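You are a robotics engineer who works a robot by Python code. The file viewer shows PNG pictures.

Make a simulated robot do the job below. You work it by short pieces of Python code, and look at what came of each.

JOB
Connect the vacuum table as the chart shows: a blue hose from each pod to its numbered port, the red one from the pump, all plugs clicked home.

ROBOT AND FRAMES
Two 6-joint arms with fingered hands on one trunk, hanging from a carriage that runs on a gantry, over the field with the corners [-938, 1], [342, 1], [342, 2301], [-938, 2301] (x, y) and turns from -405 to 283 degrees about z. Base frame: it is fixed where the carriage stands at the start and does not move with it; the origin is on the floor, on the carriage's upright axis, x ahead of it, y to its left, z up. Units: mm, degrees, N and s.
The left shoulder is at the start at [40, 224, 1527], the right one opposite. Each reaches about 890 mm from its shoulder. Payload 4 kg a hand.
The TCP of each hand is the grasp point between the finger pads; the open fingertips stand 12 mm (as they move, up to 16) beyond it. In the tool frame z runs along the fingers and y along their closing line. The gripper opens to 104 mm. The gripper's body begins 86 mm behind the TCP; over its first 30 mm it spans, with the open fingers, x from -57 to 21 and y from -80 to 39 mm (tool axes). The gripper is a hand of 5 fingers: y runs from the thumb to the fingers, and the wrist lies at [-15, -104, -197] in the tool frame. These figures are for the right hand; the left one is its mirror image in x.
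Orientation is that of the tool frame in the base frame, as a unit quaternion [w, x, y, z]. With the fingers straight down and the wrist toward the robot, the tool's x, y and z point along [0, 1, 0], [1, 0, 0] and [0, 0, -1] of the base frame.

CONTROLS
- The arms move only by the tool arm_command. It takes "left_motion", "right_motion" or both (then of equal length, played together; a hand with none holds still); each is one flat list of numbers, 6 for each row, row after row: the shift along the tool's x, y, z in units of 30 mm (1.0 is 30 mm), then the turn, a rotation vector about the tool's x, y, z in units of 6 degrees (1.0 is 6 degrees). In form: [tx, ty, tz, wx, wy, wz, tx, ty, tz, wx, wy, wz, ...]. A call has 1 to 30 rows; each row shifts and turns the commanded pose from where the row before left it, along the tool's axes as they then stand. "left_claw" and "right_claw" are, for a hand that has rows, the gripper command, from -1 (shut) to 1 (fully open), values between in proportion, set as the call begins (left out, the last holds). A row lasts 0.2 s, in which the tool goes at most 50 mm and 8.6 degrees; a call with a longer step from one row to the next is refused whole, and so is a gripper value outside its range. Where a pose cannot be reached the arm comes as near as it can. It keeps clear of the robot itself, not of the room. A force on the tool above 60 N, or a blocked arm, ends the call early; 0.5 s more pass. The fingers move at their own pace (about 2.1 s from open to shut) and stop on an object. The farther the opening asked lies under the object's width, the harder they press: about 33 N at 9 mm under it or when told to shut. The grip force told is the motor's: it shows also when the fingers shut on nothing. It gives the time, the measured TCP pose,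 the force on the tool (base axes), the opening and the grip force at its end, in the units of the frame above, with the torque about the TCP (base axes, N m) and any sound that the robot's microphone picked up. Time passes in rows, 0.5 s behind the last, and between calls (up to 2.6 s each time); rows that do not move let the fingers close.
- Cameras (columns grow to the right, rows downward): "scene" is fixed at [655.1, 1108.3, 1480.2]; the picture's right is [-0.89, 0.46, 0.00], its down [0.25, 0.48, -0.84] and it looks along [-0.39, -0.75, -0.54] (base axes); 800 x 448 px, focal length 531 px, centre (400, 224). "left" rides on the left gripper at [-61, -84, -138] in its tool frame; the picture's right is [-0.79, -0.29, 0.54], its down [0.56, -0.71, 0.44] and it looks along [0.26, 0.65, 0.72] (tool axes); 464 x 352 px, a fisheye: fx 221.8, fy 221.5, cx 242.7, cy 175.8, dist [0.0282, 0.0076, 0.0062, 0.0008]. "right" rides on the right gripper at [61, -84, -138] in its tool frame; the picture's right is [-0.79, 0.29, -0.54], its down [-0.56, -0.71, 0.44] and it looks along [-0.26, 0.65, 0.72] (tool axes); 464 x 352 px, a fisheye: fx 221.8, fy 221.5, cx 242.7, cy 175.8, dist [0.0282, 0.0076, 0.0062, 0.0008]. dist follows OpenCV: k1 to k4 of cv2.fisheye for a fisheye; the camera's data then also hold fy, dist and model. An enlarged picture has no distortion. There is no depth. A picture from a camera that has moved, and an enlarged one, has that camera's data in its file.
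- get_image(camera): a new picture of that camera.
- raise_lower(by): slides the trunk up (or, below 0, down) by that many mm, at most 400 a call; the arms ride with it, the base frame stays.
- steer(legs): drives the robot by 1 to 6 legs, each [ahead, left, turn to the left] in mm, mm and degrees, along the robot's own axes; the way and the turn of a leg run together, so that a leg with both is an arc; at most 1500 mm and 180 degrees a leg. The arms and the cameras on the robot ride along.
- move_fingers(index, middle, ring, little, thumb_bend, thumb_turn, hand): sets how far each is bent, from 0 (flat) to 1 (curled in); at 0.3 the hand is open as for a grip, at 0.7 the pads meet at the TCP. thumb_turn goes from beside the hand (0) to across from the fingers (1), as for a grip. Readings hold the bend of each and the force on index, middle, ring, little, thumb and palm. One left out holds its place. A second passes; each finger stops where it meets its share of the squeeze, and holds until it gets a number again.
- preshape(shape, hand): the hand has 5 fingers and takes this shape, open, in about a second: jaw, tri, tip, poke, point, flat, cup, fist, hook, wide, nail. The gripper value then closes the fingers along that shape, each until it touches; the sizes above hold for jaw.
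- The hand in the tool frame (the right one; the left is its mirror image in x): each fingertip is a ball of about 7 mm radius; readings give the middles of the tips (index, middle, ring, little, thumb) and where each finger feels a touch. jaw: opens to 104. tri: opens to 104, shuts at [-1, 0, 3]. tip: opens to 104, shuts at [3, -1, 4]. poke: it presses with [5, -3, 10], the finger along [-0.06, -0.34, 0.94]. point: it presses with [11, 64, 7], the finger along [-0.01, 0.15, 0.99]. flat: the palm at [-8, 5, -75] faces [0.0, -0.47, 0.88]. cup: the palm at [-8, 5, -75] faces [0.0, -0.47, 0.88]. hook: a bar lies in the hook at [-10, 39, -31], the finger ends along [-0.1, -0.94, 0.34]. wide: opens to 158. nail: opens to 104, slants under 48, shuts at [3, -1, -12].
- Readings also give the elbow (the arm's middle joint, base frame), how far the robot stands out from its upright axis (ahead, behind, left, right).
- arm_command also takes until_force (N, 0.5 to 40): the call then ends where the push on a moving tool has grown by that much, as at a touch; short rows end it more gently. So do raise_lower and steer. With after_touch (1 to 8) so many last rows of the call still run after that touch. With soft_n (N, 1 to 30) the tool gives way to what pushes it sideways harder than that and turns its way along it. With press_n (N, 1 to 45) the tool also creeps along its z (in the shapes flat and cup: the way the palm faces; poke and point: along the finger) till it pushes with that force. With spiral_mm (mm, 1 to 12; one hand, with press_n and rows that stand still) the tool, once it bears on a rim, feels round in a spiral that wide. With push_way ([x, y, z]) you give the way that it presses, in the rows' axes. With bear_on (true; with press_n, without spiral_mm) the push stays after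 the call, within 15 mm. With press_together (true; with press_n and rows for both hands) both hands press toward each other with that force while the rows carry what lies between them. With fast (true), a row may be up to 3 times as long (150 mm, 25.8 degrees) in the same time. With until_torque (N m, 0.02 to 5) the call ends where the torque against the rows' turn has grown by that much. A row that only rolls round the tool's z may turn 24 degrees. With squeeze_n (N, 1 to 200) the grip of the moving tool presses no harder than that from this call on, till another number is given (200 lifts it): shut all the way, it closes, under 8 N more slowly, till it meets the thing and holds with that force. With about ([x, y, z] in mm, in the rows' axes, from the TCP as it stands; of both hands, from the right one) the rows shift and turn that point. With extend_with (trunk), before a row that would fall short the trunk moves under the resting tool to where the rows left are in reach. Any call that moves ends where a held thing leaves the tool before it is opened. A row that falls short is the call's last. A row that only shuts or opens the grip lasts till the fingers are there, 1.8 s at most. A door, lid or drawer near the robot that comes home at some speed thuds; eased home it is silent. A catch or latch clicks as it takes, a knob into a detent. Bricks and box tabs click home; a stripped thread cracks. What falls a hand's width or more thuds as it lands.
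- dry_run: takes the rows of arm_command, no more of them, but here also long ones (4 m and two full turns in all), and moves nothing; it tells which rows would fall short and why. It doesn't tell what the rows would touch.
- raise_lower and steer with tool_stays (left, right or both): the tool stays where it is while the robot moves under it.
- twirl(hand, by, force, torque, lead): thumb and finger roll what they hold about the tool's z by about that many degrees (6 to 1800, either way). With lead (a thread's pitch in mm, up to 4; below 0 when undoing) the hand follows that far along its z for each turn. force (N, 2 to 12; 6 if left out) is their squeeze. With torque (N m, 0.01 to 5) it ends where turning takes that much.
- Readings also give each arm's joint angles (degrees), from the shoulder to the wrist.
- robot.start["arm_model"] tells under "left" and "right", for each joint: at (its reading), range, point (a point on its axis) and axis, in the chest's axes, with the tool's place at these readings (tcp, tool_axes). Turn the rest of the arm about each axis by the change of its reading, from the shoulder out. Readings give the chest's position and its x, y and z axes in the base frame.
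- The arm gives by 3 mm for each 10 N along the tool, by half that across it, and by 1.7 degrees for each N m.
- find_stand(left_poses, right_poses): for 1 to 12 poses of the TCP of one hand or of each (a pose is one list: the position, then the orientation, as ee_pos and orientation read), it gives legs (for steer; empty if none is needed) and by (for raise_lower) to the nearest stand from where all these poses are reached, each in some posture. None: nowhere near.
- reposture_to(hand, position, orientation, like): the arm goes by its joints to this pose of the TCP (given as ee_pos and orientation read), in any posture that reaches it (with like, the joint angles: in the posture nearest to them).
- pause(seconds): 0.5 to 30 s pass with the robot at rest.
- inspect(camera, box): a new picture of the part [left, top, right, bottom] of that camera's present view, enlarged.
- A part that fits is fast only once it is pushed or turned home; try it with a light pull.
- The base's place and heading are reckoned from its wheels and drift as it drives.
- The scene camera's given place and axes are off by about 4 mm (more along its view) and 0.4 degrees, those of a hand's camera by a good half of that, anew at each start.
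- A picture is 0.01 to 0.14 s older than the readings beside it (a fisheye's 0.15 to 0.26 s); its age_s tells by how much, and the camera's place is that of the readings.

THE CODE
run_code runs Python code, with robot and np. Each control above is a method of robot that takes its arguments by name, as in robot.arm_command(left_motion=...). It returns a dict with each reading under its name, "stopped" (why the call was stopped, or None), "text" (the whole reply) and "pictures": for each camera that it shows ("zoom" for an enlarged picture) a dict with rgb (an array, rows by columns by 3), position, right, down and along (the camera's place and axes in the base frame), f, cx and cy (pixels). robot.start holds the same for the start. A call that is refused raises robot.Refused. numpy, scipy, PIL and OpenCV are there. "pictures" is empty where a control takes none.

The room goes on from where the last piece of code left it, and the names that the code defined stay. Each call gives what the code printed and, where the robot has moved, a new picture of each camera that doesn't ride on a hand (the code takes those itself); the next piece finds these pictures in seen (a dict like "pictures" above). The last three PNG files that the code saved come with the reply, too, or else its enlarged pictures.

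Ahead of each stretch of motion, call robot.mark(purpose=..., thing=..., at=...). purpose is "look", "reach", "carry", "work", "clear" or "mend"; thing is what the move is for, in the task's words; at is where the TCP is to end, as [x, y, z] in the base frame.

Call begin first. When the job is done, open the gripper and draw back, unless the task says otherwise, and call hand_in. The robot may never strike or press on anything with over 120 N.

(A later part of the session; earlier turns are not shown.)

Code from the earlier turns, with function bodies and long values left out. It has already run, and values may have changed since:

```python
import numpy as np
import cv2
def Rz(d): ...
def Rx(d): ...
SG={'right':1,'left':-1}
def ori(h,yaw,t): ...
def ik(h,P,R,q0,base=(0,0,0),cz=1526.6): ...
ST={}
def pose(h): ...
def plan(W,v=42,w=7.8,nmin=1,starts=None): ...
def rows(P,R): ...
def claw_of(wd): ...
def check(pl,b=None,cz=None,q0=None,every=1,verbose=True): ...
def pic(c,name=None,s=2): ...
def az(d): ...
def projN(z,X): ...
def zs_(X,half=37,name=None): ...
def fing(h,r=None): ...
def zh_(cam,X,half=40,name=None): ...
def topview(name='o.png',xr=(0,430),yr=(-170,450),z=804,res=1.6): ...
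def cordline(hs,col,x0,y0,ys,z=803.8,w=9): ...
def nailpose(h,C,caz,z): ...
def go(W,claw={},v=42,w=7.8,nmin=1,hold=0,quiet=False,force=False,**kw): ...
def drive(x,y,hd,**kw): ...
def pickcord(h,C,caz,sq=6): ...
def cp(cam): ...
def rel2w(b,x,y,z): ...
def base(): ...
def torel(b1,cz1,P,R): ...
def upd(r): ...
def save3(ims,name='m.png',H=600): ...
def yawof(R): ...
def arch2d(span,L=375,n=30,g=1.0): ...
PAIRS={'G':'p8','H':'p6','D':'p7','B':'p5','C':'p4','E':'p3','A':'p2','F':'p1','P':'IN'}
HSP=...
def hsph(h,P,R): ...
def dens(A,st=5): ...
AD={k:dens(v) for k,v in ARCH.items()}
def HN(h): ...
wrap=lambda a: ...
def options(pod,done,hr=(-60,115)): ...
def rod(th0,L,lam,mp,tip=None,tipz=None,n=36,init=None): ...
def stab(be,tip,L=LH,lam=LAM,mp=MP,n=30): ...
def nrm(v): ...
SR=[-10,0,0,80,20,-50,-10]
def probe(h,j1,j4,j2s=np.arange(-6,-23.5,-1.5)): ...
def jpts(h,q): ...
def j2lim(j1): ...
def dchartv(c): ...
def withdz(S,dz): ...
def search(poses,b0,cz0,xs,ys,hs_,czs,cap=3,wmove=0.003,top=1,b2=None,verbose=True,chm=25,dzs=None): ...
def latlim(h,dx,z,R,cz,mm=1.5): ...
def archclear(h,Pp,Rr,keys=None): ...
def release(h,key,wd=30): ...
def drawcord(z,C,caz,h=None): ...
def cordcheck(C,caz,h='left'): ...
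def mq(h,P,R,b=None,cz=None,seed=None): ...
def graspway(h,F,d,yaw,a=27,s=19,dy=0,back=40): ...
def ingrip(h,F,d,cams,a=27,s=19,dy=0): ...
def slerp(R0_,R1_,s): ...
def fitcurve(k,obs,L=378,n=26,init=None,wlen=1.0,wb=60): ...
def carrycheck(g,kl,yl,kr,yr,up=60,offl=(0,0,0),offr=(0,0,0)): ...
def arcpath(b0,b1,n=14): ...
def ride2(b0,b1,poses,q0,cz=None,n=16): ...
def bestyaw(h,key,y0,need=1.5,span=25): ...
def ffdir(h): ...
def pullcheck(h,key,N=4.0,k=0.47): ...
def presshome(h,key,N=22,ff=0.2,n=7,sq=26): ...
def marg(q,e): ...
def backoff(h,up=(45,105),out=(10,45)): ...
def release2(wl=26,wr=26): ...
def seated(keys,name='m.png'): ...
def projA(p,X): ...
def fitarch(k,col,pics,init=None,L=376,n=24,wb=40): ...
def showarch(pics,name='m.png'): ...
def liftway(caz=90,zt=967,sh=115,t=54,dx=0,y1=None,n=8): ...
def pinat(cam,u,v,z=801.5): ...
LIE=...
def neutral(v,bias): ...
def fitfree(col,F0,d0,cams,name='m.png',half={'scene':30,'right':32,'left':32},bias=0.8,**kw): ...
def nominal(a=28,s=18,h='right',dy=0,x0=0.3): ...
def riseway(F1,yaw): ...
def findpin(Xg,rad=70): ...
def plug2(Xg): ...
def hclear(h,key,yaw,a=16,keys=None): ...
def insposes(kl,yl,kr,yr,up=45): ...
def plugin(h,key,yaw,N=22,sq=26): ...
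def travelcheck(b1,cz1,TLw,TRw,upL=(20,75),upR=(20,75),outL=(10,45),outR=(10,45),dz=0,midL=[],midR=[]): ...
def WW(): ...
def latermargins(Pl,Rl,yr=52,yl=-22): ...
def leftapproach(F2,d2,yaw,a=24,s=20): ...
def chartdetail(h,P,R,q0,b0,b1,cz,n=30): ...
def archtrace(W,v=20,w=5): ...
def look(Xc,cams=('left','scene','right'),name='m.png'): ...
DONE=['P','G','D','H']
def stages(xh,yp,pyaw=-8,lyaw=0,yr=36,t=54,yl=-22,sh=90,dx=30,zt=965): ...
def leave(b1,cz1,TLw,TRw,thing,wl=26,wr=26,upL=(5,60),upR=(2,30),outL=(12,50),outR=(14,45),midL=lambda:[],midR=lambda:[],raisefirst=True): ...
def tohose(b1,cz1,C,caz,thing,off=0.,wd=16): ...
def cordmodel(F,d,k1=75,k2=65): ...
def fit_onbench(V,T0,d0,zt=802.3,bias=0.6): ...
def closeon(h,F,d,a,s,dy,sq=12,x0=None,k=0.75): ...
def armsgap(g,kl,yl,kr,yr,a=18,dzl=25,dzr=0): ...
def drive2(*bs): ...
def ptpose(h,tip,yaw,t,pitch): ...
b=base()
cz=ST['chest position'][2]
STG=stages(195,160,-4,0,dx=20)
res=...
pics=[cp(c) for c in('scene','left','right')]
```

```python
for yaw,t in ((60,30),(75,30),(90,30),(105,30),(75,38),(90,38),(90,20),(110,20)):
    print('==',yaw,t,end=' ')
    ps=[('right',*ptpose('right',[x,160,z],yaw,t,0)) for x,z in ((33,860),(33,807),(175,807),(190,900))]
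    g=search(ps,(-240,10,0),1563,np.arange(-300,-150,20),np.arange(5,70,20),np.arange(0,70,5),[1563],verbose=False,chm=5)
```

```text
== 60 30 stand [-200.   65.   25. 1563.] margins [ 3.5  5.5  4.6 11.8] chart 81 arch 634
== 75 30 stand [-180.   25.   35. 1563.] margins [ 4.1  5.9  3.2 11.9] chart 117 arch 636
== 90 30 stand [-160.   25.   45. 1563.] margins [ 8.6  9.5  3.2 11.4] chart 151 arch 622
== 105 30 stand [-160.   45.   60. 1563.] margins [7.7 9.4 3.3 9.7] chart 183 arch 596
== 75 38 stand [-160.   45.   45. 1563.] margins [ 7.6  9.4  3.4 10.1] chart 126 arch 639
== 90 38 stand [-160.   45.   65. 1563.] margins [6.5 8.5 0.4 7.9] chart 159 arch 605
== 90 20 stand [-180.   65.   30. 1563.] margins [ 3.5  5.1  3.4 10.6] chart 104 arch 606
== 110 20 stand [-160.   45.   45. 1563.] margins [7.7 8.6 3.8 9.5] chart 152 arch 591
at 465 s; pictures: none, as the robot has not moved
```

```python
for t in (12,16,20):
    ps=[('right',*ptpose('right',[x,165,z],90,t,0)) for x,z in ((33,860),(33,807),(175,807),(190,900))]
    g=search(ps,(-240,10,0),1563,np.arange(-260,-150,10),np.arange(5,100,10),np.arange(15,50,2.5),[1563],verbose=False,chm=5)
b1=(-200,55,32.5); cz1=1563.; dzr=cz1-ST['chest position'][2]
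TRw=ptpose('right',[110,170,1000],85,16,0); TLw=(rel2w(b1,410,190,1060),ori('left',b1[2]-25,5))
TL=torel(b1,cz1,*TLw); TR=torel(b1,cz1,*TRw); print(TL[0],TR[0])
pR,RR=pose('right'); pL,RL=pose('left'); oL=az(114); 
W={'right':[(pR+az(-30)*9+[0,0,20],RR),(pR+az(-5)*42+[0,0,42],slerp(RR,TR[1],0.08)),(np.array([232,575,925.]),slerp(RR,TR[1],0.4)),TR],
   'left':[(pL+oL*16+[0,0,16],RL),(pL+az(135)*52+[0,0,46],slerp(RL,TL[1],0.12)),(np.array([-20,610,945.]),slerp(RL,TL[1],0.55)),TL]}
pl=plan(W,v=26,w=6); q=check(pl)
for h in pl: print(h,[archclear(h,pl[h][0][i:i+1],pl[h][1][i:i+1])[:2] for i in range(len(pl[h][0]))]); print([mq(h,P,R) for P,R in zip(*pl[h])])
ride2(base(),b1,{h:(pl[h][0][-1]+[0,0,dzr],pl[h][1][-1]) for h in pl},q,cz=cz1)
```

```text
stand [-220.   65.   30. 1563.] margins [ 3.6  5.2  4.  12. ] chart 85 arch 602
stand [-200.   65.   30. 1563.] margins [ 3.3  4.9  3.7 11.3] chart 94 arch 602
stand [-180.   75.   30. 1563.] margins [ 4.1  5.6  3.7 10.6] chart 101 arch 600
[-100.9  504.7  977. ] [206.4 366.7 914. ]
right ikerr 0.0 chart (195, 'index', 16) qend [-16.  -5.   0. 111.  34. -84. -49.] maxdq 7.0 j2min -12.0 j6 -84.0 -45.0
left ikerr 0.0 chart (20, 'elbow', 15) qend [ -8.  -4.   0. 115.  16. -75. -25.] maxdq 8.0 j2min -13.0 j6 -75.0 -62.0
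arms (48, 'index', 'index', 2)
right [(-6, 'B'), (-9, 'B'), (-7, 'B'), (-4, 'B'), (13, 'B'), (33, 'B'), (56, 'B'), (74, 'B'), (94, 'B'), (114, 'B'), (136, 'B'), (157, 'B'), (171, 'B'), (185, 'B'), (199, 'B'), (210, 'B'), (216, 'B')]
[2.3, 1.6, 1.8, 4.1, 5.7, 5.9, 6.2, 6.4, 6.9, 7.3, 7.6, 7.8, 7.8, 7.5, 7.0, 6.5, 6.1]
left [(-3, 'B'), (1, 'B'), (3, 'B'), (16, 'B'), (31, 'B'), (38, 'B'), (43, 'B'), (46, 'B'), (53, 'B'), (64, 'B'), (76, 'B'), (89, 'B'), (103, 'B'), (119, 'B'), (134, 'B'), (147, 'B'), (152, 'B')]
[1.0, 1.4, 2.3, 3.3, 4.2, 4.1, 3.3, 2.7, 2.5, 2.6, 3.1, 3.6, 4.2, 4.8, 5.5, 6.2, 6.1]
right chart 147 arches (224, 'B', 'hand') path [[206, 367], [207, 295], [192, 226], [160, 161], [115, 106]]
left chart 79 arches (134, 'B', 'hand') path [[-101, 505], [-60, 501], [-20, 487], [15, 465], [44, 436]]
base min y 36 max x 61
at 465 s; pictures: none, as the robot has not moved
```

```python
b1=(-210,65,30)
TRw=ptpose('right',[110,170,1000],85,14,0); TLw=(rel2w(b1,450,150,1060),ori('left',b1[2]-25,5))
TL=torel(b1,cz1,*TLw); TR=torel(b1,cz1,*TRw); print(TL[0],TR[0])
W={'right':[(pR+az(-5)*10+[0,0,18],RR),(pR+az(2)*42+[0,0,38],slerp(RR,TR[1],0.08)),(np.array([236,580,922.]),slerp(RR,TR[1],0.4)),TR],
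   'left':[(pL+oL*16+[0,0,16],RL),(pL+az(135)*52+[0,0,46],slerp(RL,TL[1],0.12)),(np.array([-12,610,945.]),slerp(RL,TL[1],0.55)),TL]}
pl=plan(W,v=24,w=6); q=check(pl)
for h in pl: print(h,[archclear(h,pl[h][0][i:i+1],pl[h][1][i:i+1])[:2] for i in range(8)],[archclear(h,pl[h][0][i:i+1],pl[h][1][i:i+1],['H','G','D'])[:2] for i in range(8)])
ride2(base(),b1,{h:(pl[h][0][-1]+[0,0,dzr],pl[h][1][-1]) for h in pl},q,cz=cz1)
t=robot.dry_run(**{h+'_motion':rows(*pl[h]) for h in pl})['text']; print('fall short' in t)
```

```text
[-58.2 541.9 977. ] [207.8 375.6 914.3]
right ikerr 0.0 chart (195, 'index', 17) qend [-15.  -5.   0. 110.  33. -85. -52.] maxdq 7.0 j2min -12.0 j6 -85.0 -45.0
left ikerr 0.0 chart (43, 'elbow', 15) qend [ -2. -12.   0. 107.   9. -74. -27.] maxdq 7.0 j2min -13.0 j6 -74.0 -62.0
arms (51, 'index', 'palm', 0)
right [(-6, 'B'), (-7, 'B'), (-11, 'B'), (-1, 'B'), (11, 'B'), (27, 'B'), (46, 'B'), (65, 'B')] [(0, 'H'), (3, 'H'), (5, 'H'), (10, 'H'), (14, 'G'), (30, 'G'), (50, 'G'), (71, 'G')]
left [(-3, 'B'), (0, 'B'), (1, 'B'), (8, 'B'), (19, 'B'), (31, 'B'), (36, 'B'), (41, 'B')] [(97, 'H'), (95, 'H'), (95, 'H'), (98, 'H'), (104, 'H'), (110, 'D'), (114, 'D'), (125, 'D')]
right chart 137 arches (218, 'B', 'hand') path [[208, 376], [210, 302], [195, 229], [163, 163], [115, 106]]
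left chart 107 arches (101, 'B', 'hand') path [[-58, 542], [-7, 528], [38, 501], [77, 465], [105, 420]]
base min y 39 max x 61
True
at 465 s; pictures: scene
```

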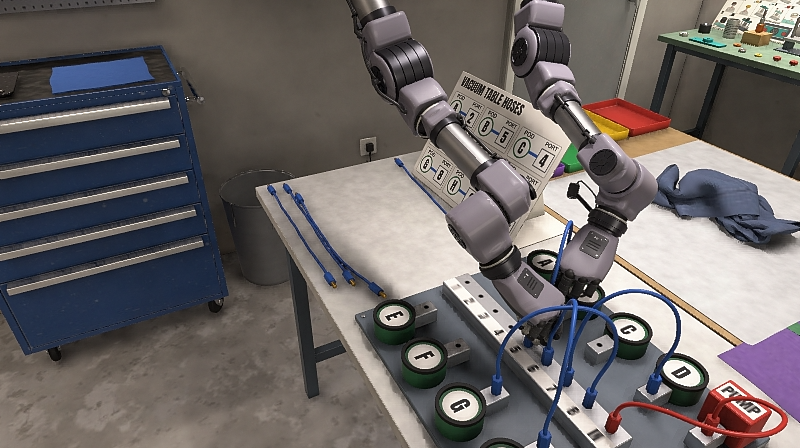

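```python
TLw=(rel2w(b1,450,165,1060),ori('left',b1[2]-33,10)); TL=torel(b1,cz1,*TLw)
def exitW():
    pR,RR=pose('right'); pL,RL=pose('left')
    return {'right':[(pR+az(5)*11+[0,0,17],RR),(pR+az(6)*42+[0,0,36],slerp(RR,TR[1],0.08)),(np.array([236,580,922.]),slerp(RR,TR[1],0.4)),TR],
   'left':[(pL+oL*16+[0,0,16],RL),(pL+az(135)*52+[0,0,46],slerp(RL,TL[1],0.12)),(np.array([-18,610,945.]),slerp(RL,TL[1],0.55)),TL]}
pl=plan(exitW(),v=24,w=6); q=check(pl)
t=robot.dry_run(**{h+'_motion':rows(*pl[h]) for h in pl})['text']; assert 'fall short' not in t,t
robot.mark(purpose='clear',thing='blue hose for pod B and port 5',at=[float(x) for x in TR[0]])
r=release2(26,25); assert r['left_gripper_width']>16 and r['right_gripper_width']>16
r=go(exitW(),v=24,w=6)
pics=[cp(c) for c in('scene','left','right')]; fitarch('B','blue',pics); showarch(pics); seated(['B','p5','p6'],'a.png')
```

```text
right ikerr 0.0 chart (195, 'index', 17) qend [-15.  -5.   0. 110.  33. -85. -52.] maxdq 7.0 j2min -12.0 j6 -85.0 -45.0
left ikerr 0.0 chart (21, 'elbow', 16) qend [  1.  -3.   0. 105.  24. -80. -29.] maxdq 6.0 j2min -13.0 j6 -80.0 -62.0
arms (51, 'index', 'palm', 0)
left pos [73.7, 604.1, 865.6] F [0.2, -0.8, 0.2] M [-0.02, -0.05, -0.01] w 26.5 g 0.0
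right pos [167.5, 655.2, 862.9] F [0.3, 0.7, 0.1] M [0.02, 0.02, -0.02] w 25.9 g 0.1
17 rows, t 471.1
right pos [209.5, 377.0, 912.4] F [0.8, -0.6, 0.8] M [0.0, -0.03, -0.01] w 25.9 g 0.0
left pos [-74.6, 542.7, 975.8] F [-0.8, 0.2, 0.0] M [-0.01, 0.0, -0.01] w 26.5 g 0.1
B cost 58 top [ 104.  642. 1024.] mid [ 104.  642. 1024.]
at 471 s; pictures: scene, m.png, a.png
```

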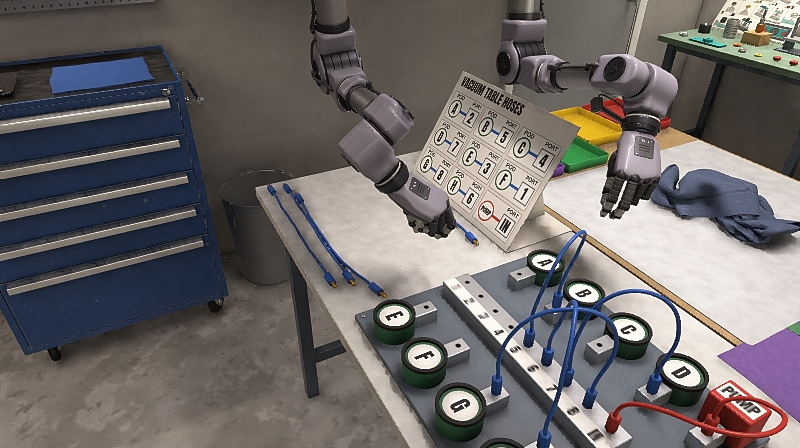

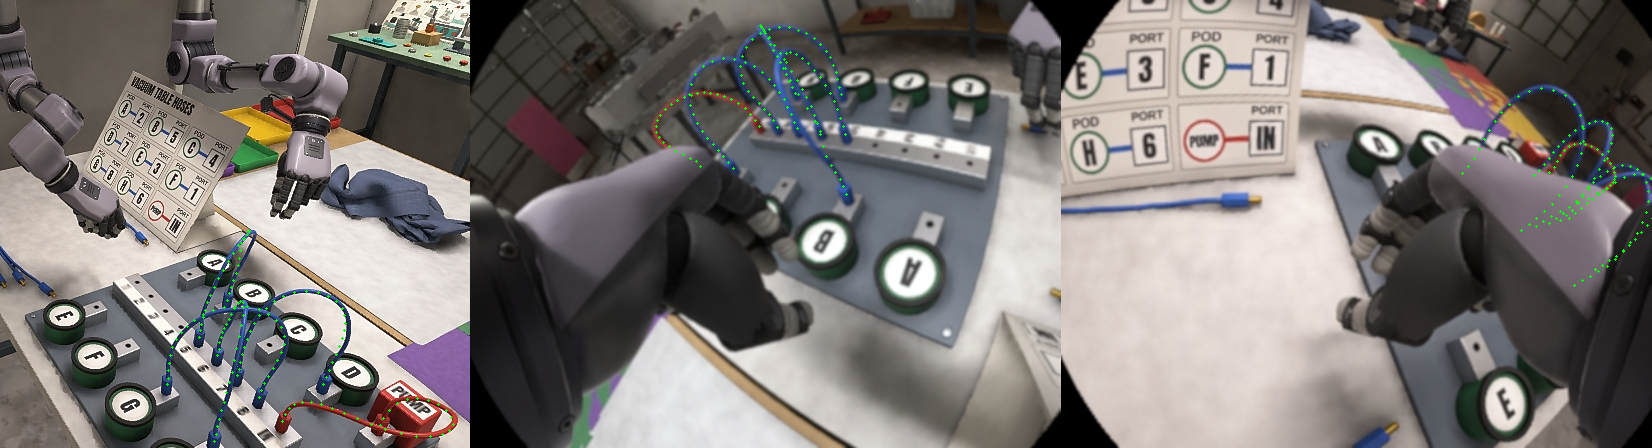

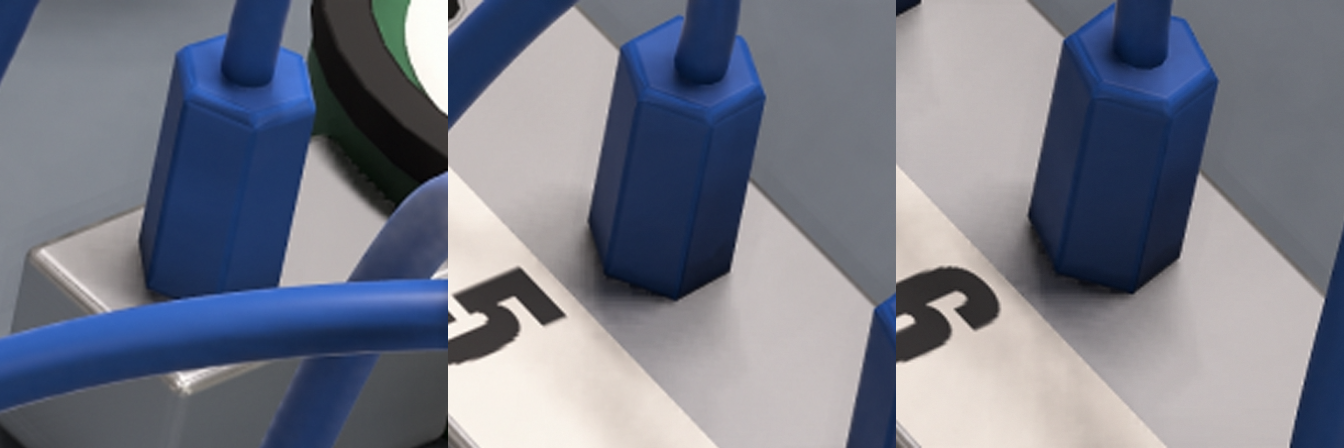

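```python
q0={h:ST[h+'_joint angles'] for h in('left','right')}
ride2(base(),b1,{h:(pose(h)[0]+[0,0,dzr],pose(h)[1]) for h in('left','right')},q0,cz=cz1)
Pd,Rd=ptpose('right',[33,170,807],90,14,0)
robot.mark(purpose='reach',thing='blue hose beside the chart, for pod C and port 4',at=[float(x) for x in Pd])
r=upd(robot.raise_lower(by=float(cz1-ST['chest position'][2])))
r=drive(*b1)
r=upd(robot.preshape(shape='point',hand='right')); print(r['right_fingertips'])
hs=topview('o.png'); print(cordline(hs,'blue',47,150,np.arange(110,260,20)).round(1))
```

```text
left chart 103 arches (97, 'B', 'hand') path [[-75, 543], [-23, 532], [24, 510], [65, 476], [96, 434]]
right chart 138 arches (224, 'B', 'hand') path [[210, 377], [212, 303], [197, 230], [165, 163], [117, 106]]
base min y 39 max x 61
left pos [94.7, 434.0, 1058.4] F [-0.4, -0.1, -0.3] M [0.06, -0.02, 0.02] w 26.5 g 0.0
right pos [120.1, 107.1, 996.5] F [0.7, 0.6, 0.1] M [0.01, -0.01, 0.02] w 25.9 g 0.0
t 475.7 base [-203.7, 56.4, 30.7] [-205.4, 58.2, 1560.9]
[[12.0, 64.7, -0.8], [-9.4, -7.4, -55.0], [-26.2, -11.1, -57.2], [-42.6, -11.2, -62.0], [19.4, 33.2, -26.5]]
[[ 43.8 110.    6.3]
 [ 46.3 130.    6.4]
 [ 47.7 150.    6.8]
 [ 49.3 170.    6.5]
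 [ 50.8 190.    6.7]
 [ 51.5 210.    7. ]
 [ 52.  230.    6.7]
 [ 51.9 250.    7.1]]
at 477 s; pictures: scene, o.png
```

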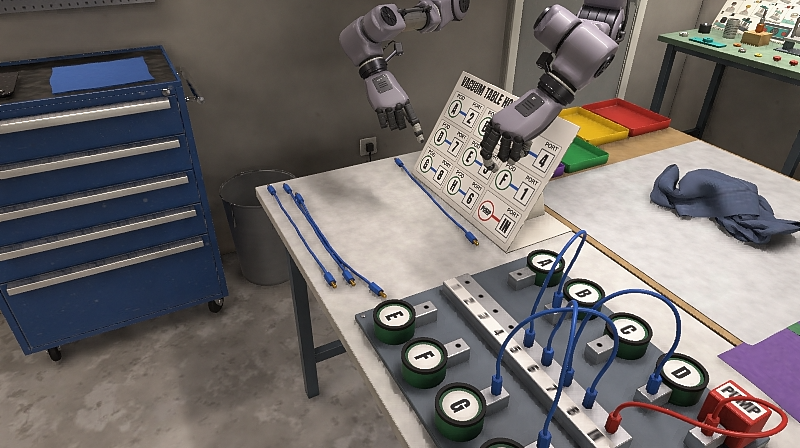

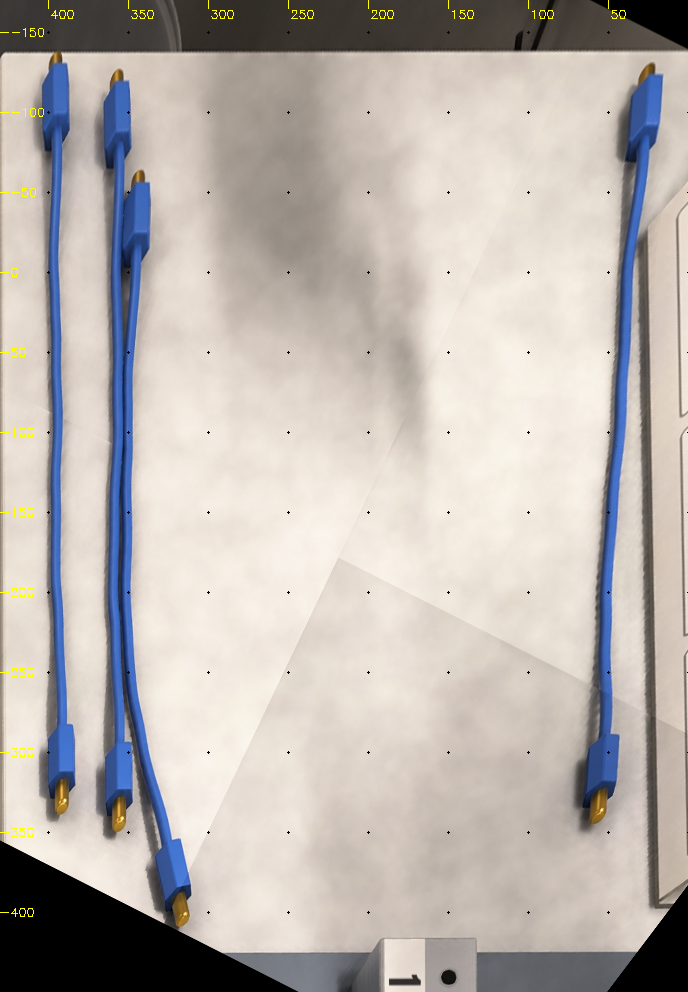

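```python
def ptpose(h,tip,yaw,t,pitch):
    R=ori(h,yaw,t)@Rx(pitch); c=np.array([SG[h]*12.,64.7,-0.8]); return np.array(tip,float)-R@c,R
W={'right':[ptpose('right',[58,170,880],90,14,0),ptpose('right',[35,170,830],90,14,0)]}; check(plan(W,v=26,w=5))
print([mq('right',*ptpose('right',[x,170,z],90,14,0)) for x,z in((33,830),(31,807),(110,807),(180,807),(195,807))])
r=go(W,v=26,w=5)
X0=np.array([38,170,806.]); zr=zh_('right',X0+[0,0,6],50); zs=zs_(X0+[0,0,12],30)
p,R=pose('right'); tip=p+R@np.array(r['right_fingertips'][0]); print('tip',tip)
ims=[]
for z in (zr,zs):
    im=z['rgb'].copy()
    for xx,col in ((23,(255,0,0)),(35,(255,255,0)),(49.3,(0,255,0))):
        cv2.polylines(im,[(projN(z,np.array([[xx,150,800+(3.3 if xx>40 else 0)],[xx,190,800+(3.3 if xx>40 else 0)]]))).astype(np.int32)],False,col,1)
    cv2.circle(im,tuple(projN(z,tip[None])[0].astype(int)),3,(255,0,255),-1); ims.append(im)
save3(ims,'m.png',500); print(cordline(zr,'blue',48,170,[160,170,180],z=803.3,w=8))
```

```text
right ikerr 0.0 chart (26, 'thumb', 9) qend [-12.  -7.   0.  75.  37. -60. -74.] maxdq 5.0 j2min -7.0 j6 -85.0 -60.0
[3.6, 4.2, 9.2, 4.0, 0.8]
9 rows, t 479.7
right pos [45.9, 104.9, 823.5] F [-0.3, 0.5, -0.4] M [-0.02, -0.02, 0.02] w 96.0 g 0.1
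tip [ 35.2 168.4 825.9]
[[ 48.4 160.    0. ]
 [ 48.4 170.    0. ]
 [ 48.5 180.    0. ]]
at 480 s; pictures: scene, m.png
```

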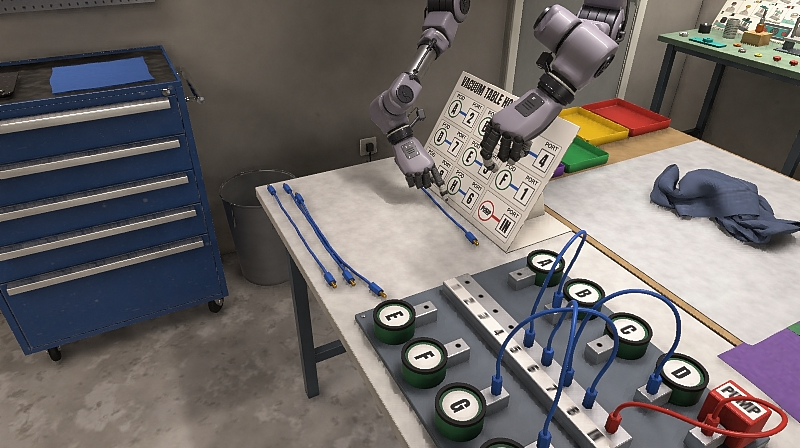

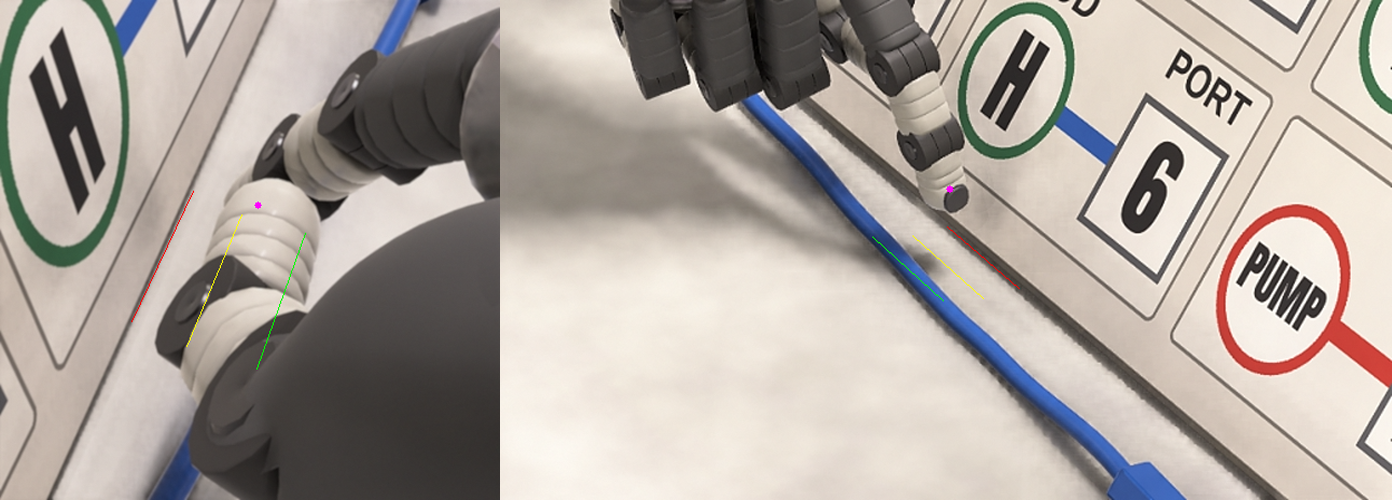

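```python
p,R=pose('right')
r=go({'right':[(p+[-0.5,0,-22],R)]},v=7,until_force=1.5); fing('right',r)
p,R=pose('right'); tip=p+R@np.array(r['right_fingertips'][0]); print('tip',tip)
look(tip,cams=('scene','right'))
```

```text
5 rows, t 481.1
right pos [45.3, 105.5, 802.5] F [-0.5, -0.1, 0.1] M [0.04, 0.02, 0.0] w 96.0 g 0.0
right bend [0.29, 1.0, 1.0, 1.0, 0.99, 0.87] ff [0.5, 0.1, 0.0, 0.1, 0.0, 0.1] tips [11.2, 63.5, 0.5] [17.9, 31.0, -26.7] touch [[9.9, 63.8, 6.4], None, None, None, None]
tip [ 34.6 169.  805. ]
at 481 s; pictures: scene, m.png
```

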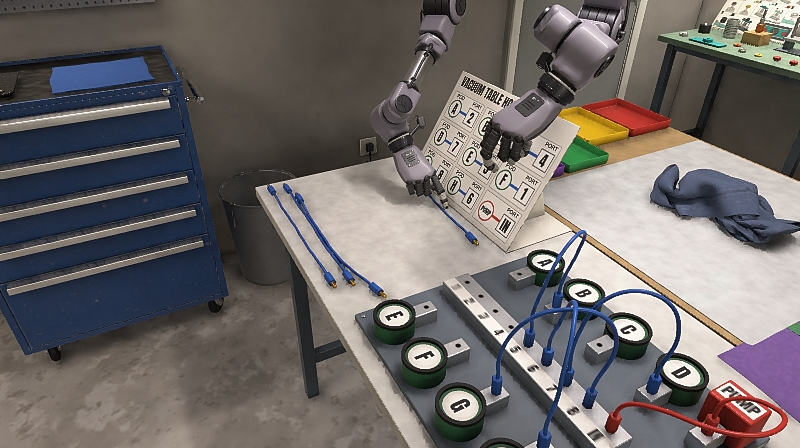

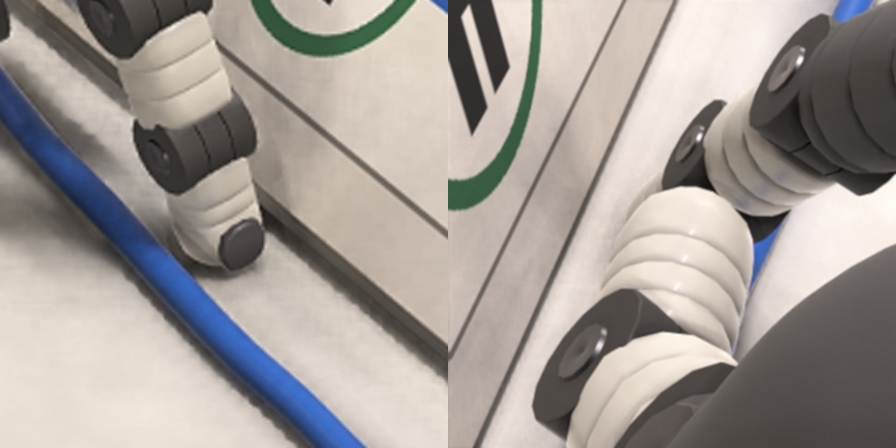

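```python
p,R=pose('right'); P1=p+[146,0,0.3]
robot.mark(purpose='work',thing='blue hose beside the chart, drawn out to where it can be pinched',at=[float(x) for x in P1])
r=go({'right':[(P1,R)]},v=15); fing('right',r)
hs=topview('o.png')
```

```text
12 rows, t 483.9
right pos [192.5, 105.9, 803.4] F [-1.3, -0.4, 1.6] M [0.07, 0.01, 0.03] w 0.0 g 0.0
right bend [0.28, 1.0, 1.0, 1.0, 0.99, 0.87] ff [0.3, 0.0, 0.1, 0.0, 0.0, 0.0] tips [12.3, 63.1, -0.1] [17.9, 31.0, -26.7] touch None
at 484 s; pictures: scene, o.png
```

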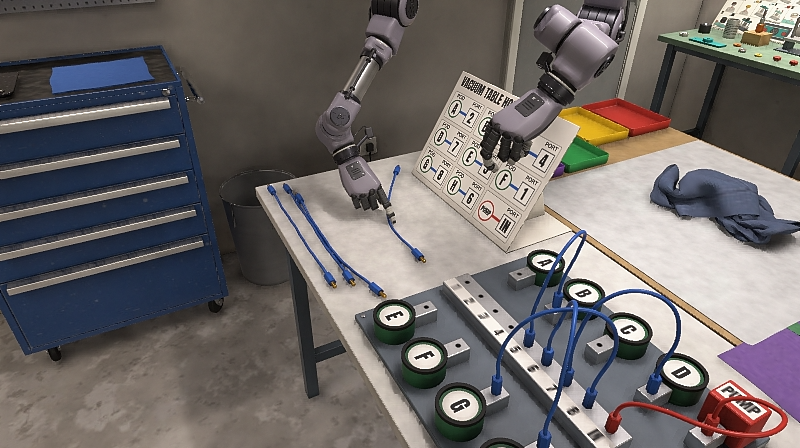

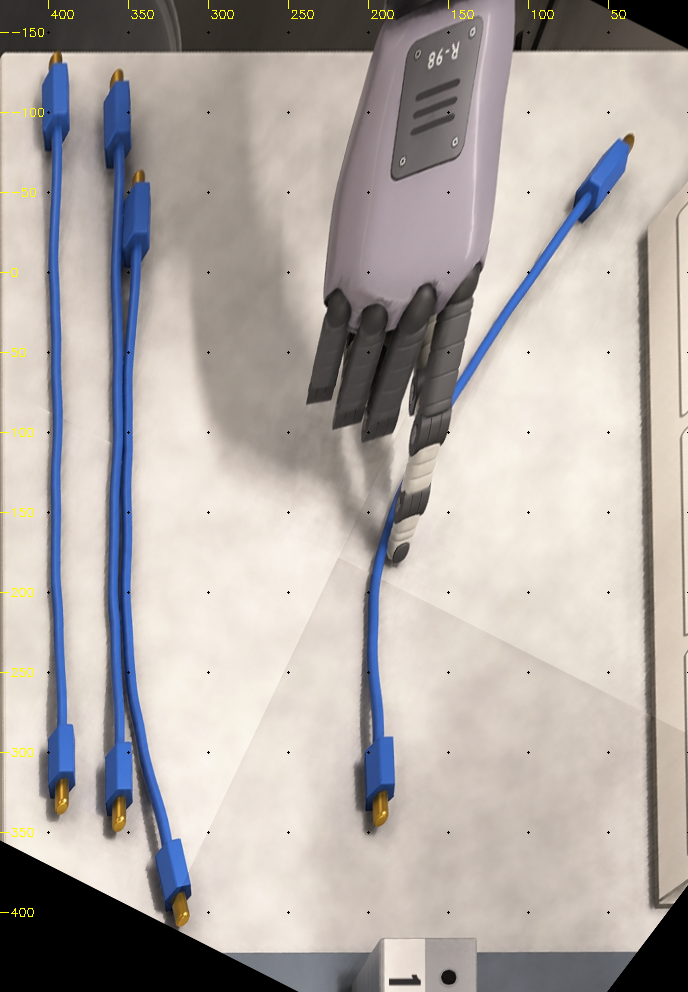

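```python
LIE[8]=[(35,-85),(66,-45),(147,82),(180,135),(196,200),(193,290),(192,345)]
for pyaw,dx,sh,ly in ((-14,40,85,3),(-20,40,85,3),(-14,55,80,6)):
  for dz_ in (0,-28,-55):
    STG=stages(184,148,pyaw,ly,dx=dx,sh=sh); print(pyaw,dx,sh,ly,dz_,end=' ')
    g=search(list(STG.values()),base(),cz1,np.arange(-340,-150,15),np.arange(5,60,10),np.arange(-10,21,5),[1490,1505,1520,1535,1550,1563],chm=25,dzs=[dz_,0,0,0,0],verbose=False)
```

```text
-14 40 85 3 0 stand [-280.    5.    0. 1535.] margins [1.4 3.7 5.1 3.  4.8] chart 35 arch 364
-14 40 85 3 -28 stand [-235.    5.    0. 1520.] margins [1.1 1.7 3.1 1.2 2.3] chart 36 arch 364
-14 40 85 3 -55 stand [-220.   15.    0. 1505.] margins [0.2 0.4 3.5 2.6 0.3] chart 27 arch 365
-20 40 85 3 0 stand [-280.    5.    0. 1535.] margins [2.5 3.7 5.1 3.  4.8] chart 42 arch 364
-20 40 85 3 -28 stand [-265.    5.    0. 1520.] margins [2.  1.8 3.6 2.1 3.4] chart 37 arch 364
-20 40 85 3 -55 stand [-220.    5.    0. 1520.] margins [0.7 1.7 2.8 0.7 2. ] chart 36 arch 364
-14 55 80 6 0 stand [-280.    5.    0. 1535.] margins [1.4 4.4 4.3 3.1 2.6] chart 35 arch 366
-14 55 80 6 -28 stand [-235.    5.    0. 1520.] margins [1.1 2.2 3.2 1.4 3.1] chart 39 arch 366
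-14 55 80 6 -55 stand [-220.    5.    0. 1505.] margins [0.5 0.8 2.4 0.4 2.3] chart 30 arch 367
at 484 s; pictures: none, as the robot has not moved
```

```python
b1=(-280,4,0); cz1=1535.
TRw=(np.array([215,-160,955.]),ori('right',14,18)); TR=torel(b1,cz1,*TRw); print(TR[0])
p,R=pose('right'); W={'right':[(p+[-3,0,35],R),(p*0.45+TR[0]*0.55+[0,-10,10],slerp(R,TR[1],0.5)),TR]}
pl=plan(W,v=28,w=7); q=check(pl); print([mq('right',P,R_) for P,R_ in zip(*pl['right'])])
q['left']=ST['left_joint angles']; ride2(base(),b1,{'right':TR,'left':pose('left')},q)
robot.mark(purpose='clear',thing='blue hose for pod C and port 4',at=[float(x) for x in TR[0]])
r=go(W,v=28,w=7); r=upd(robot.preshape(shape='tri',hand='right'))
hs=topview('o.png'); c=cordline(hs,'blue',195,200,np.arange(200,100,-8),w=8); print(c.round(1))
```

```text
[302.9 173.8 980.9]
right ikerr 0.0 chart (143, 'wrist', 11) qend [  5.  -2.   0.  85.  24. -58. -15.] maxdq 11.0 j2min -2.0 j6 -65.0 -55.0
[3.9, 6.0, 8.8, 11.0, 12.1, 12.8, 13.3, 13.0, 12.0, 10.6, 9.3, 8.6]
right chart 143 arches (469, 'B', 'hand') path [[303, 174], [298, 87], [282, 1], [254, -82], [215, -160]]
left chart 101 arches (148, 'B', 'hand') path [[95, 434], [127, 373], [151, 307], [166, 240], [171, 170]]
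base min y 4 max x -206
11 rows, t 486.6
right pos [301.6, 175.0, 979.2] F [0.0, -0.4, -0.1] M [-0.04, -0.03, 0.0] w 0.0 g 0.0
[[193.  200.    5.8]
 [191.3 192.    5.9]
 [189.4 184.    5.6]
 [187.3 176.    5.7]
 [185.  168.    5.5]
 [182.6 160.    5.5]
 [180.1 152.    5.4]
 [177.6 144.    5.7]
 [174.6 136.    5.7]
 [171.  128.    5.8]
 [167.  120.    5.8]
 [163.1 112.    5.8]
 [159.2 104.    5.8]]
at 488 s; pictures: scene, o.png
```

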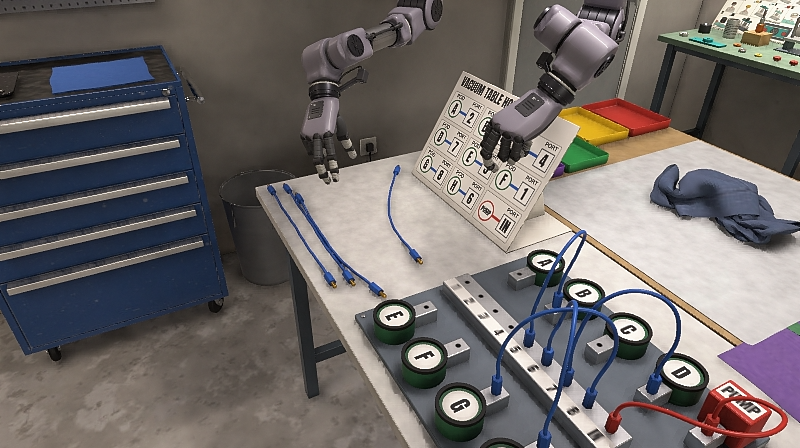

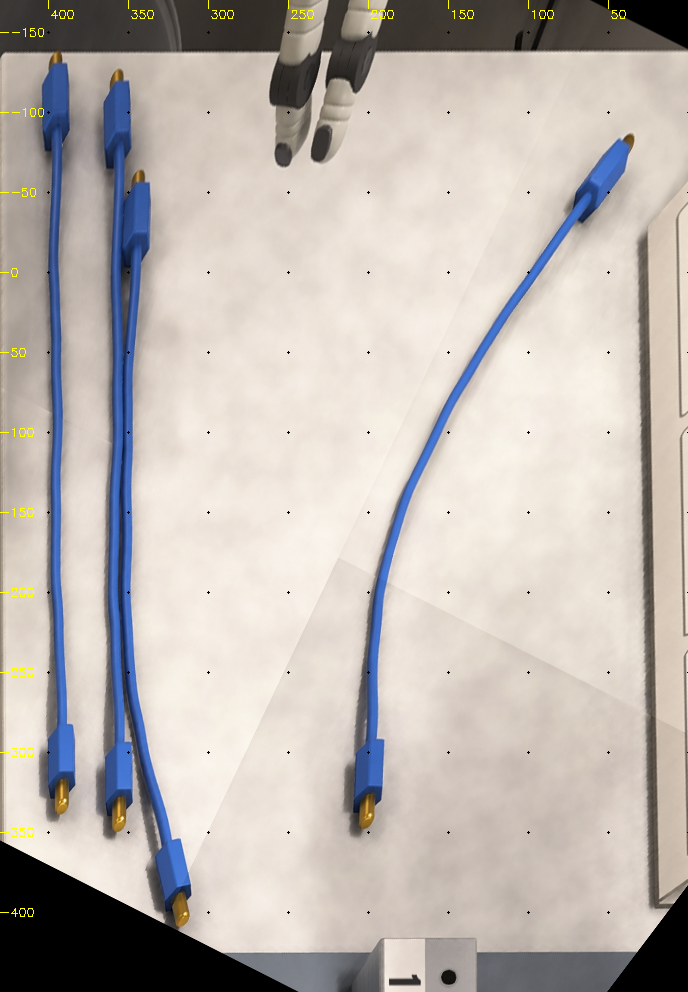

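```python
def tohose(b1,cz1,C,caz,thing,off=0.,wd=16,via=None):
    Ph,Rh=nailpose('left',C+[off,0,0],caz,826)
    robot.mark(purpose='reach',thing=thing,at=[float(x) for x in Ph-[0,0,31]])
    dz=float(cz1-ST['chest position'][2])
    if dz>8: r=upd(robot.raise_lower(by=dz))
    r=drive(*b1) if via is None else drive2(via,b1)
    r=upd(robot.preshape(shape='nail',hand='left'))
    if dz<-8: r=upd(robot.raise_lower(by=dz))
    for k in (0,1,2,3):
        p,R=pose('left'); Rm=Rz(-5*k)@Rh
        W={'left':([((p+Ph)/2+[6*k,8*k,0],slerp(R,Rz(-8*k)@Rh,0.7))] if k else [])+[(Ph+[1.5*k,2+1.5*k,28],Rz(-2.5*k)@Rh),(Ph,Rh)]}
        pl=plan(W,v=24,w=5); m=min(mq('left',P,R_) for P,R_ in zip(*pl['left']))
        if m>0.3: break
    print('variant',k,'margin',m); check(pl)
    r=go(W,claw={'left':claw_of(wd)},v=24,w=5,hold=2); fing('left',r)
C=np.array([180.,152,803.3]); caz=74
tohose(b1,cz1,C,caz,'blue hose for pod C and port 4',off=-1)
cordcheck(C,72.5)
```

```text
left pos [172.1, 171.7, 1059.0] F [-0.2, -0.4, -0.5] M [-0.01, 0.04, 0.01] w 26.5 g 0.0
right pos [215.5, -158.1, 979.4] F [0.0, 0.4, 0.4] M [0.03, 0.0, -0.02] w 102.5 g 0.1
t 489.7 base [-281.9, 2.9, 0.0] [-278.6, 4.5, 1561.1]
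variant 0 margin 0.4
left ikerr 0.0 chart (26, 'elbow', 10) qend [  6. -10.   0.  57.   3. -27. -20.] maxdq 7.0 j2min -11.0 j6 -80.0 -27.0
13 rows, t 495.4
left pos [182.3, 156.8, 825.4] F [0.3, 0.5, 0.3] M [0.0, 0.01, 0.0] w 14.6 g 0.1
left bend [0.73, 0.93, 0.95, 0.96, 0.5, 1.0] ff [0.1, 0.0, 0.0, 0.0, 0.0, 0.0] tips [-7.0, 13.8, -11.1] [0.1, -16.5, -13.4] touch None
cord by hand camera [175.5 173.3 171.4 169.2 166.9] width [5.3 6.5 6.6 6.6 6.7] at pinch x 177.6 az 67 | tips middle [180.  153.9 837.6]
at 495 s; pictures: scene, m.png
```

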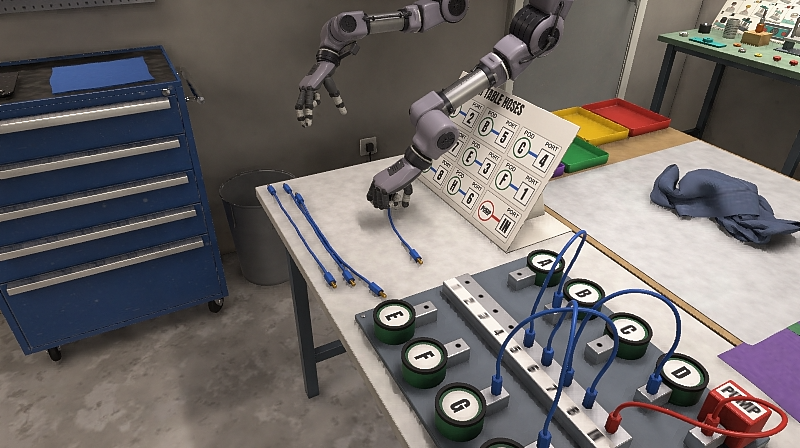

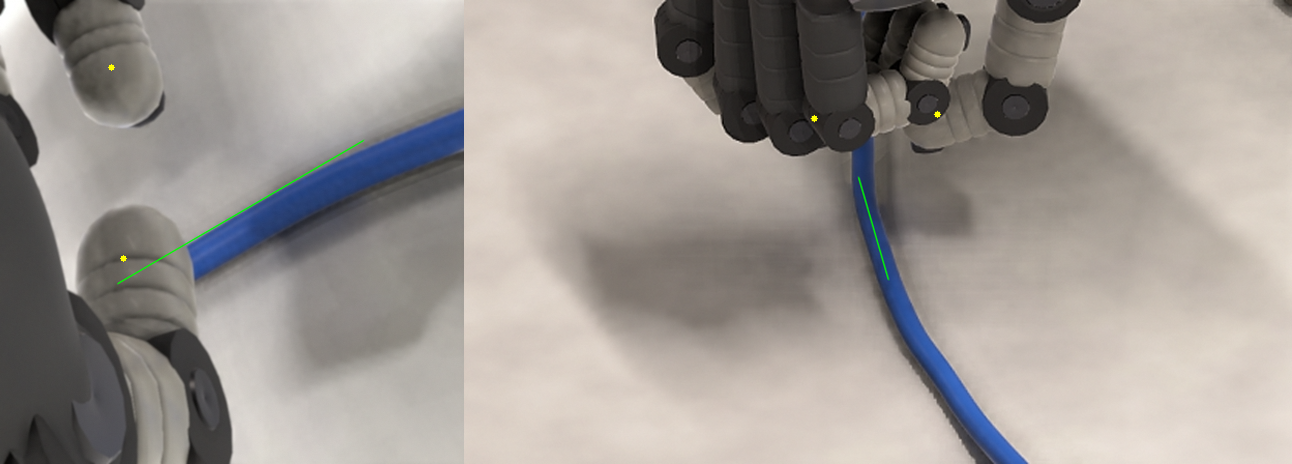

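```python
C=np.array([177.3,152,803.3]); P,R=nailpose('left',C,caz,793); print(mq('left',P,R)); check(plan({'left':[(P,R)]}))
pickcord('left',C,caz); del LIE[8]
WL=liftway(90,zt=1012,sh=88,dx=42,y1=3); pl=plan({'left':WL},v=18,w=5); check(pl); print([mq('left',P,R_) for P,R_ in zip(*pl['left'])])
zl=zh_('left',C,44); zs=zs_(C+[0,0,10],40); save3([zl['rgb'],zs['rgb']],'m.png',464)
```

```text
2.0
left ikerr 0.0 chart (26, 'elbow', 0) qend [ 11.  -9.   0.  43.   5. -19. -21.] maxdq 14.0 j2min -9.0 j6 -27.0 -19.0
4 rows, t 497.7
STOPPED: stopped in row 4 (left hand): the force on the tool changed by as much as was asked; the commanded pose now lies on the row's line, as far along as the tool got
left pos [177.6, 155.3, 794.5] F [-0.2, -0.5, 0.4] M [0.0, 0.01, -0.01] w 16.4 g 0.1
left pos [177.4, 154.8, 794.8] F [-1.0, 0.1, 4.1] M [0.0, -0.04, -0.05] w 0.0 g 6.1
left bend [0.76, 0.96, 0.98, 0.99, 0.53, 1.0] ff [1.3, 0.0, 0.0, 0.1, 2.5, 0.1] tips [-5.7, 5.8, -11.8] [-0.6, -9.0, -13.2] touch [[-5.9, 5.1, -4.5], None, None, None, [-5.9, -5.0, -4.8]]
left ikerr 0.0 chart (24, 'elbow', 2) qend [  1.  -5.   0.  89.  47. -51.   3.] maxdq 6.0 j2min -10.0 j6 -52.0 -19.0
[2.0, 1.8, 1.4, 1.3, 1.7, 2.5, 3.4, 4.3, 5.1, 5.8, 6.4, 6.7, 6.8, 6.6, 6.2, 5.7, 5.5]
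at 500 s; pictures: scene, m.png
```

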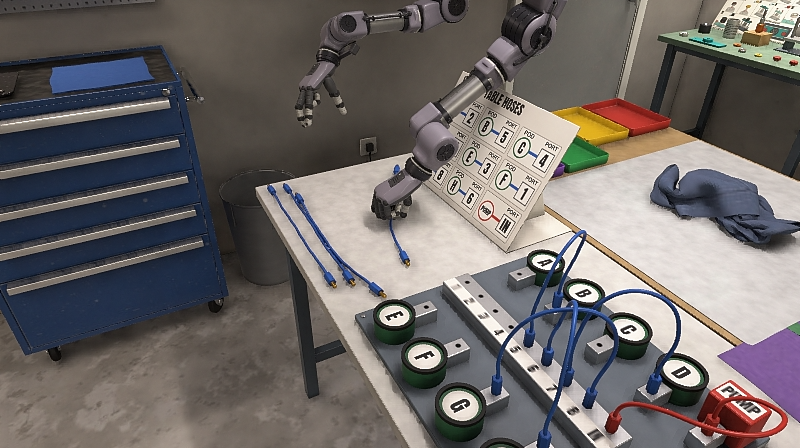

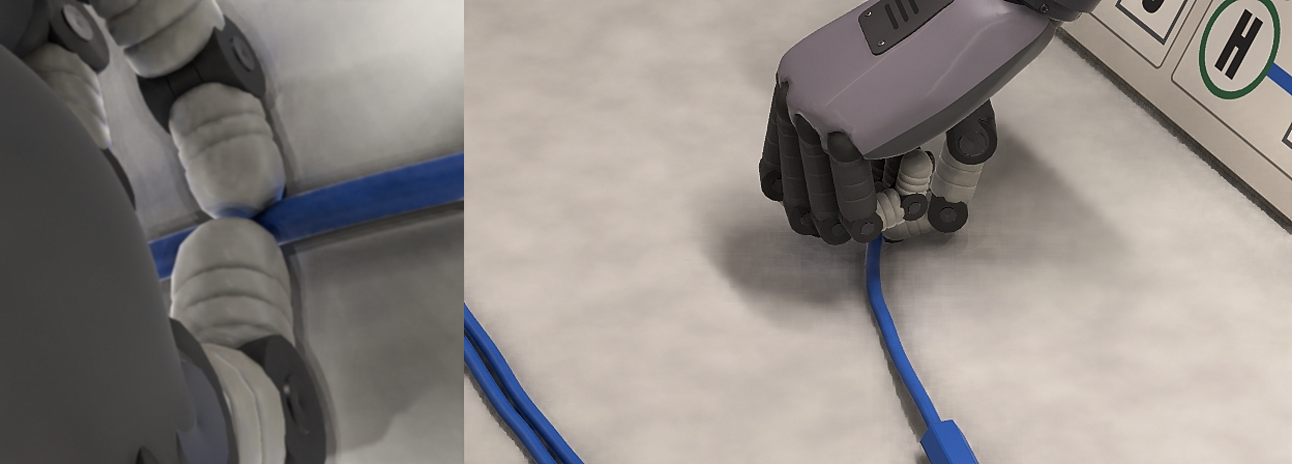

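```python
robot.mark(purpose='carry',thing='blue hose for pod C and port 4',at=[float(WL[-1][0][0]),float(WL[-1][0][1]),965.])
r=go({'left':WL},v=18,w=5); fing('left',r)
pic('right','r.png',2); z=zs_(np.array([200,20,900.]),150); save3([z['rgb']],'m.png',600)
```

```text
16 rows, t 503.2
left pos [219.6, 66.1, 1011.7] F [-0.8, 0.7, -0.6] M [0.0, -0.01, 0.02] w 0.0 g 6.3
left bend [0.76, 1.0, 1.0, 1.0, 0.54, 1.0] ff [0.0, 0.0, 0.1, 0.1, 0.0, 0.0] tips [-5.7, 5.8, -11.8] [-0.6, -9.0, -13.2] touch None
at 504 s; pictures: scene, r.png, m.png
```

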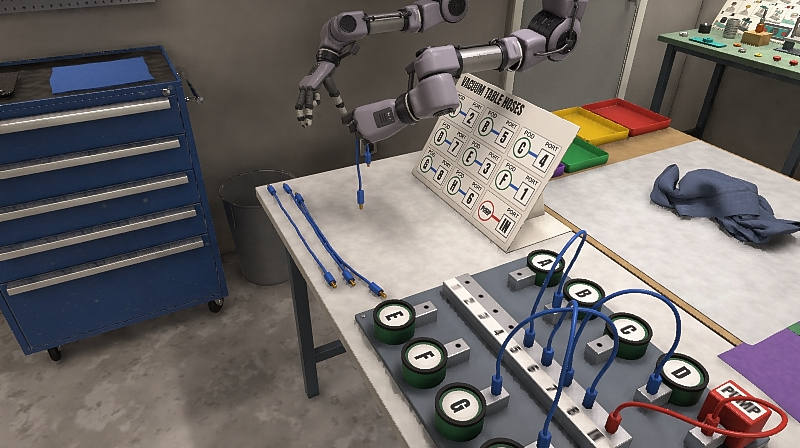

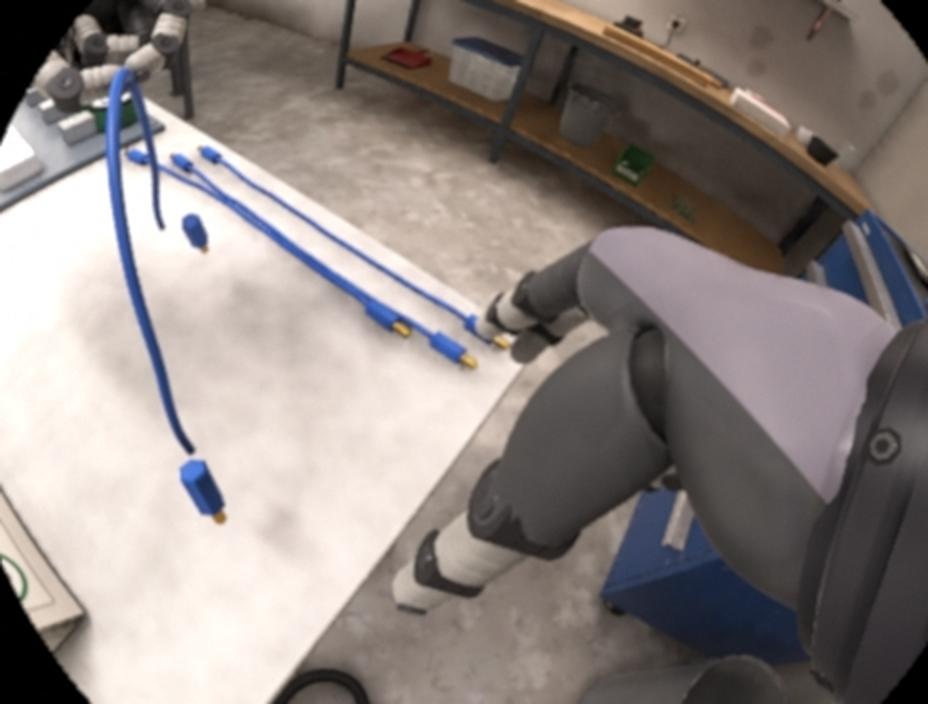

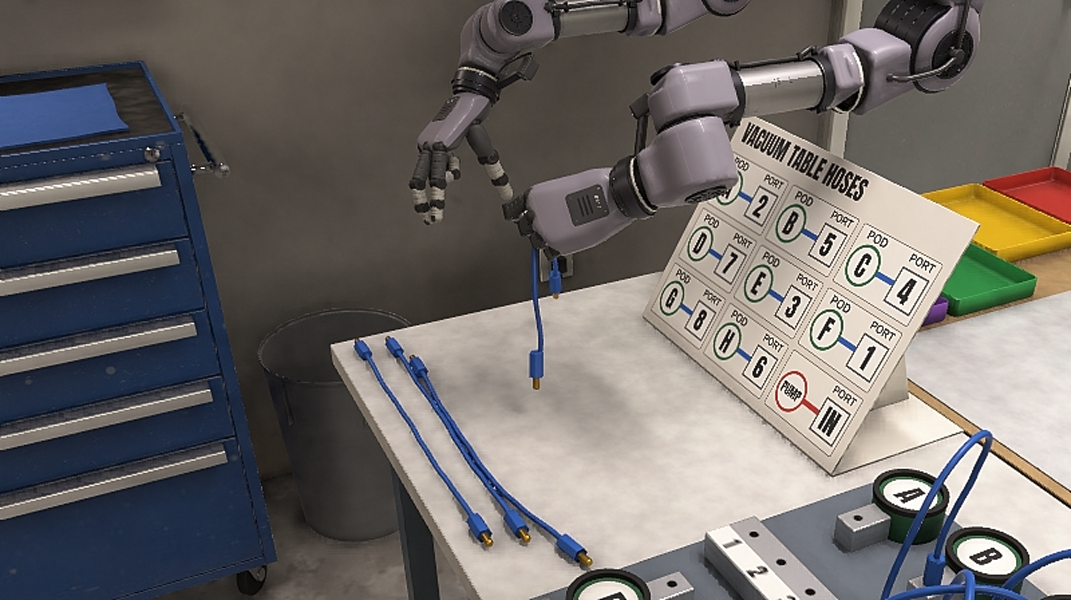

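```python
pic('right','r.png',2); pic('left','l.png',2); z=zs_(np.array([200,20,880.]),90); save3([z['rgb']],'m.png',600)
```

```text
at 508 s; pictures: r.png, l.png, m.png
```

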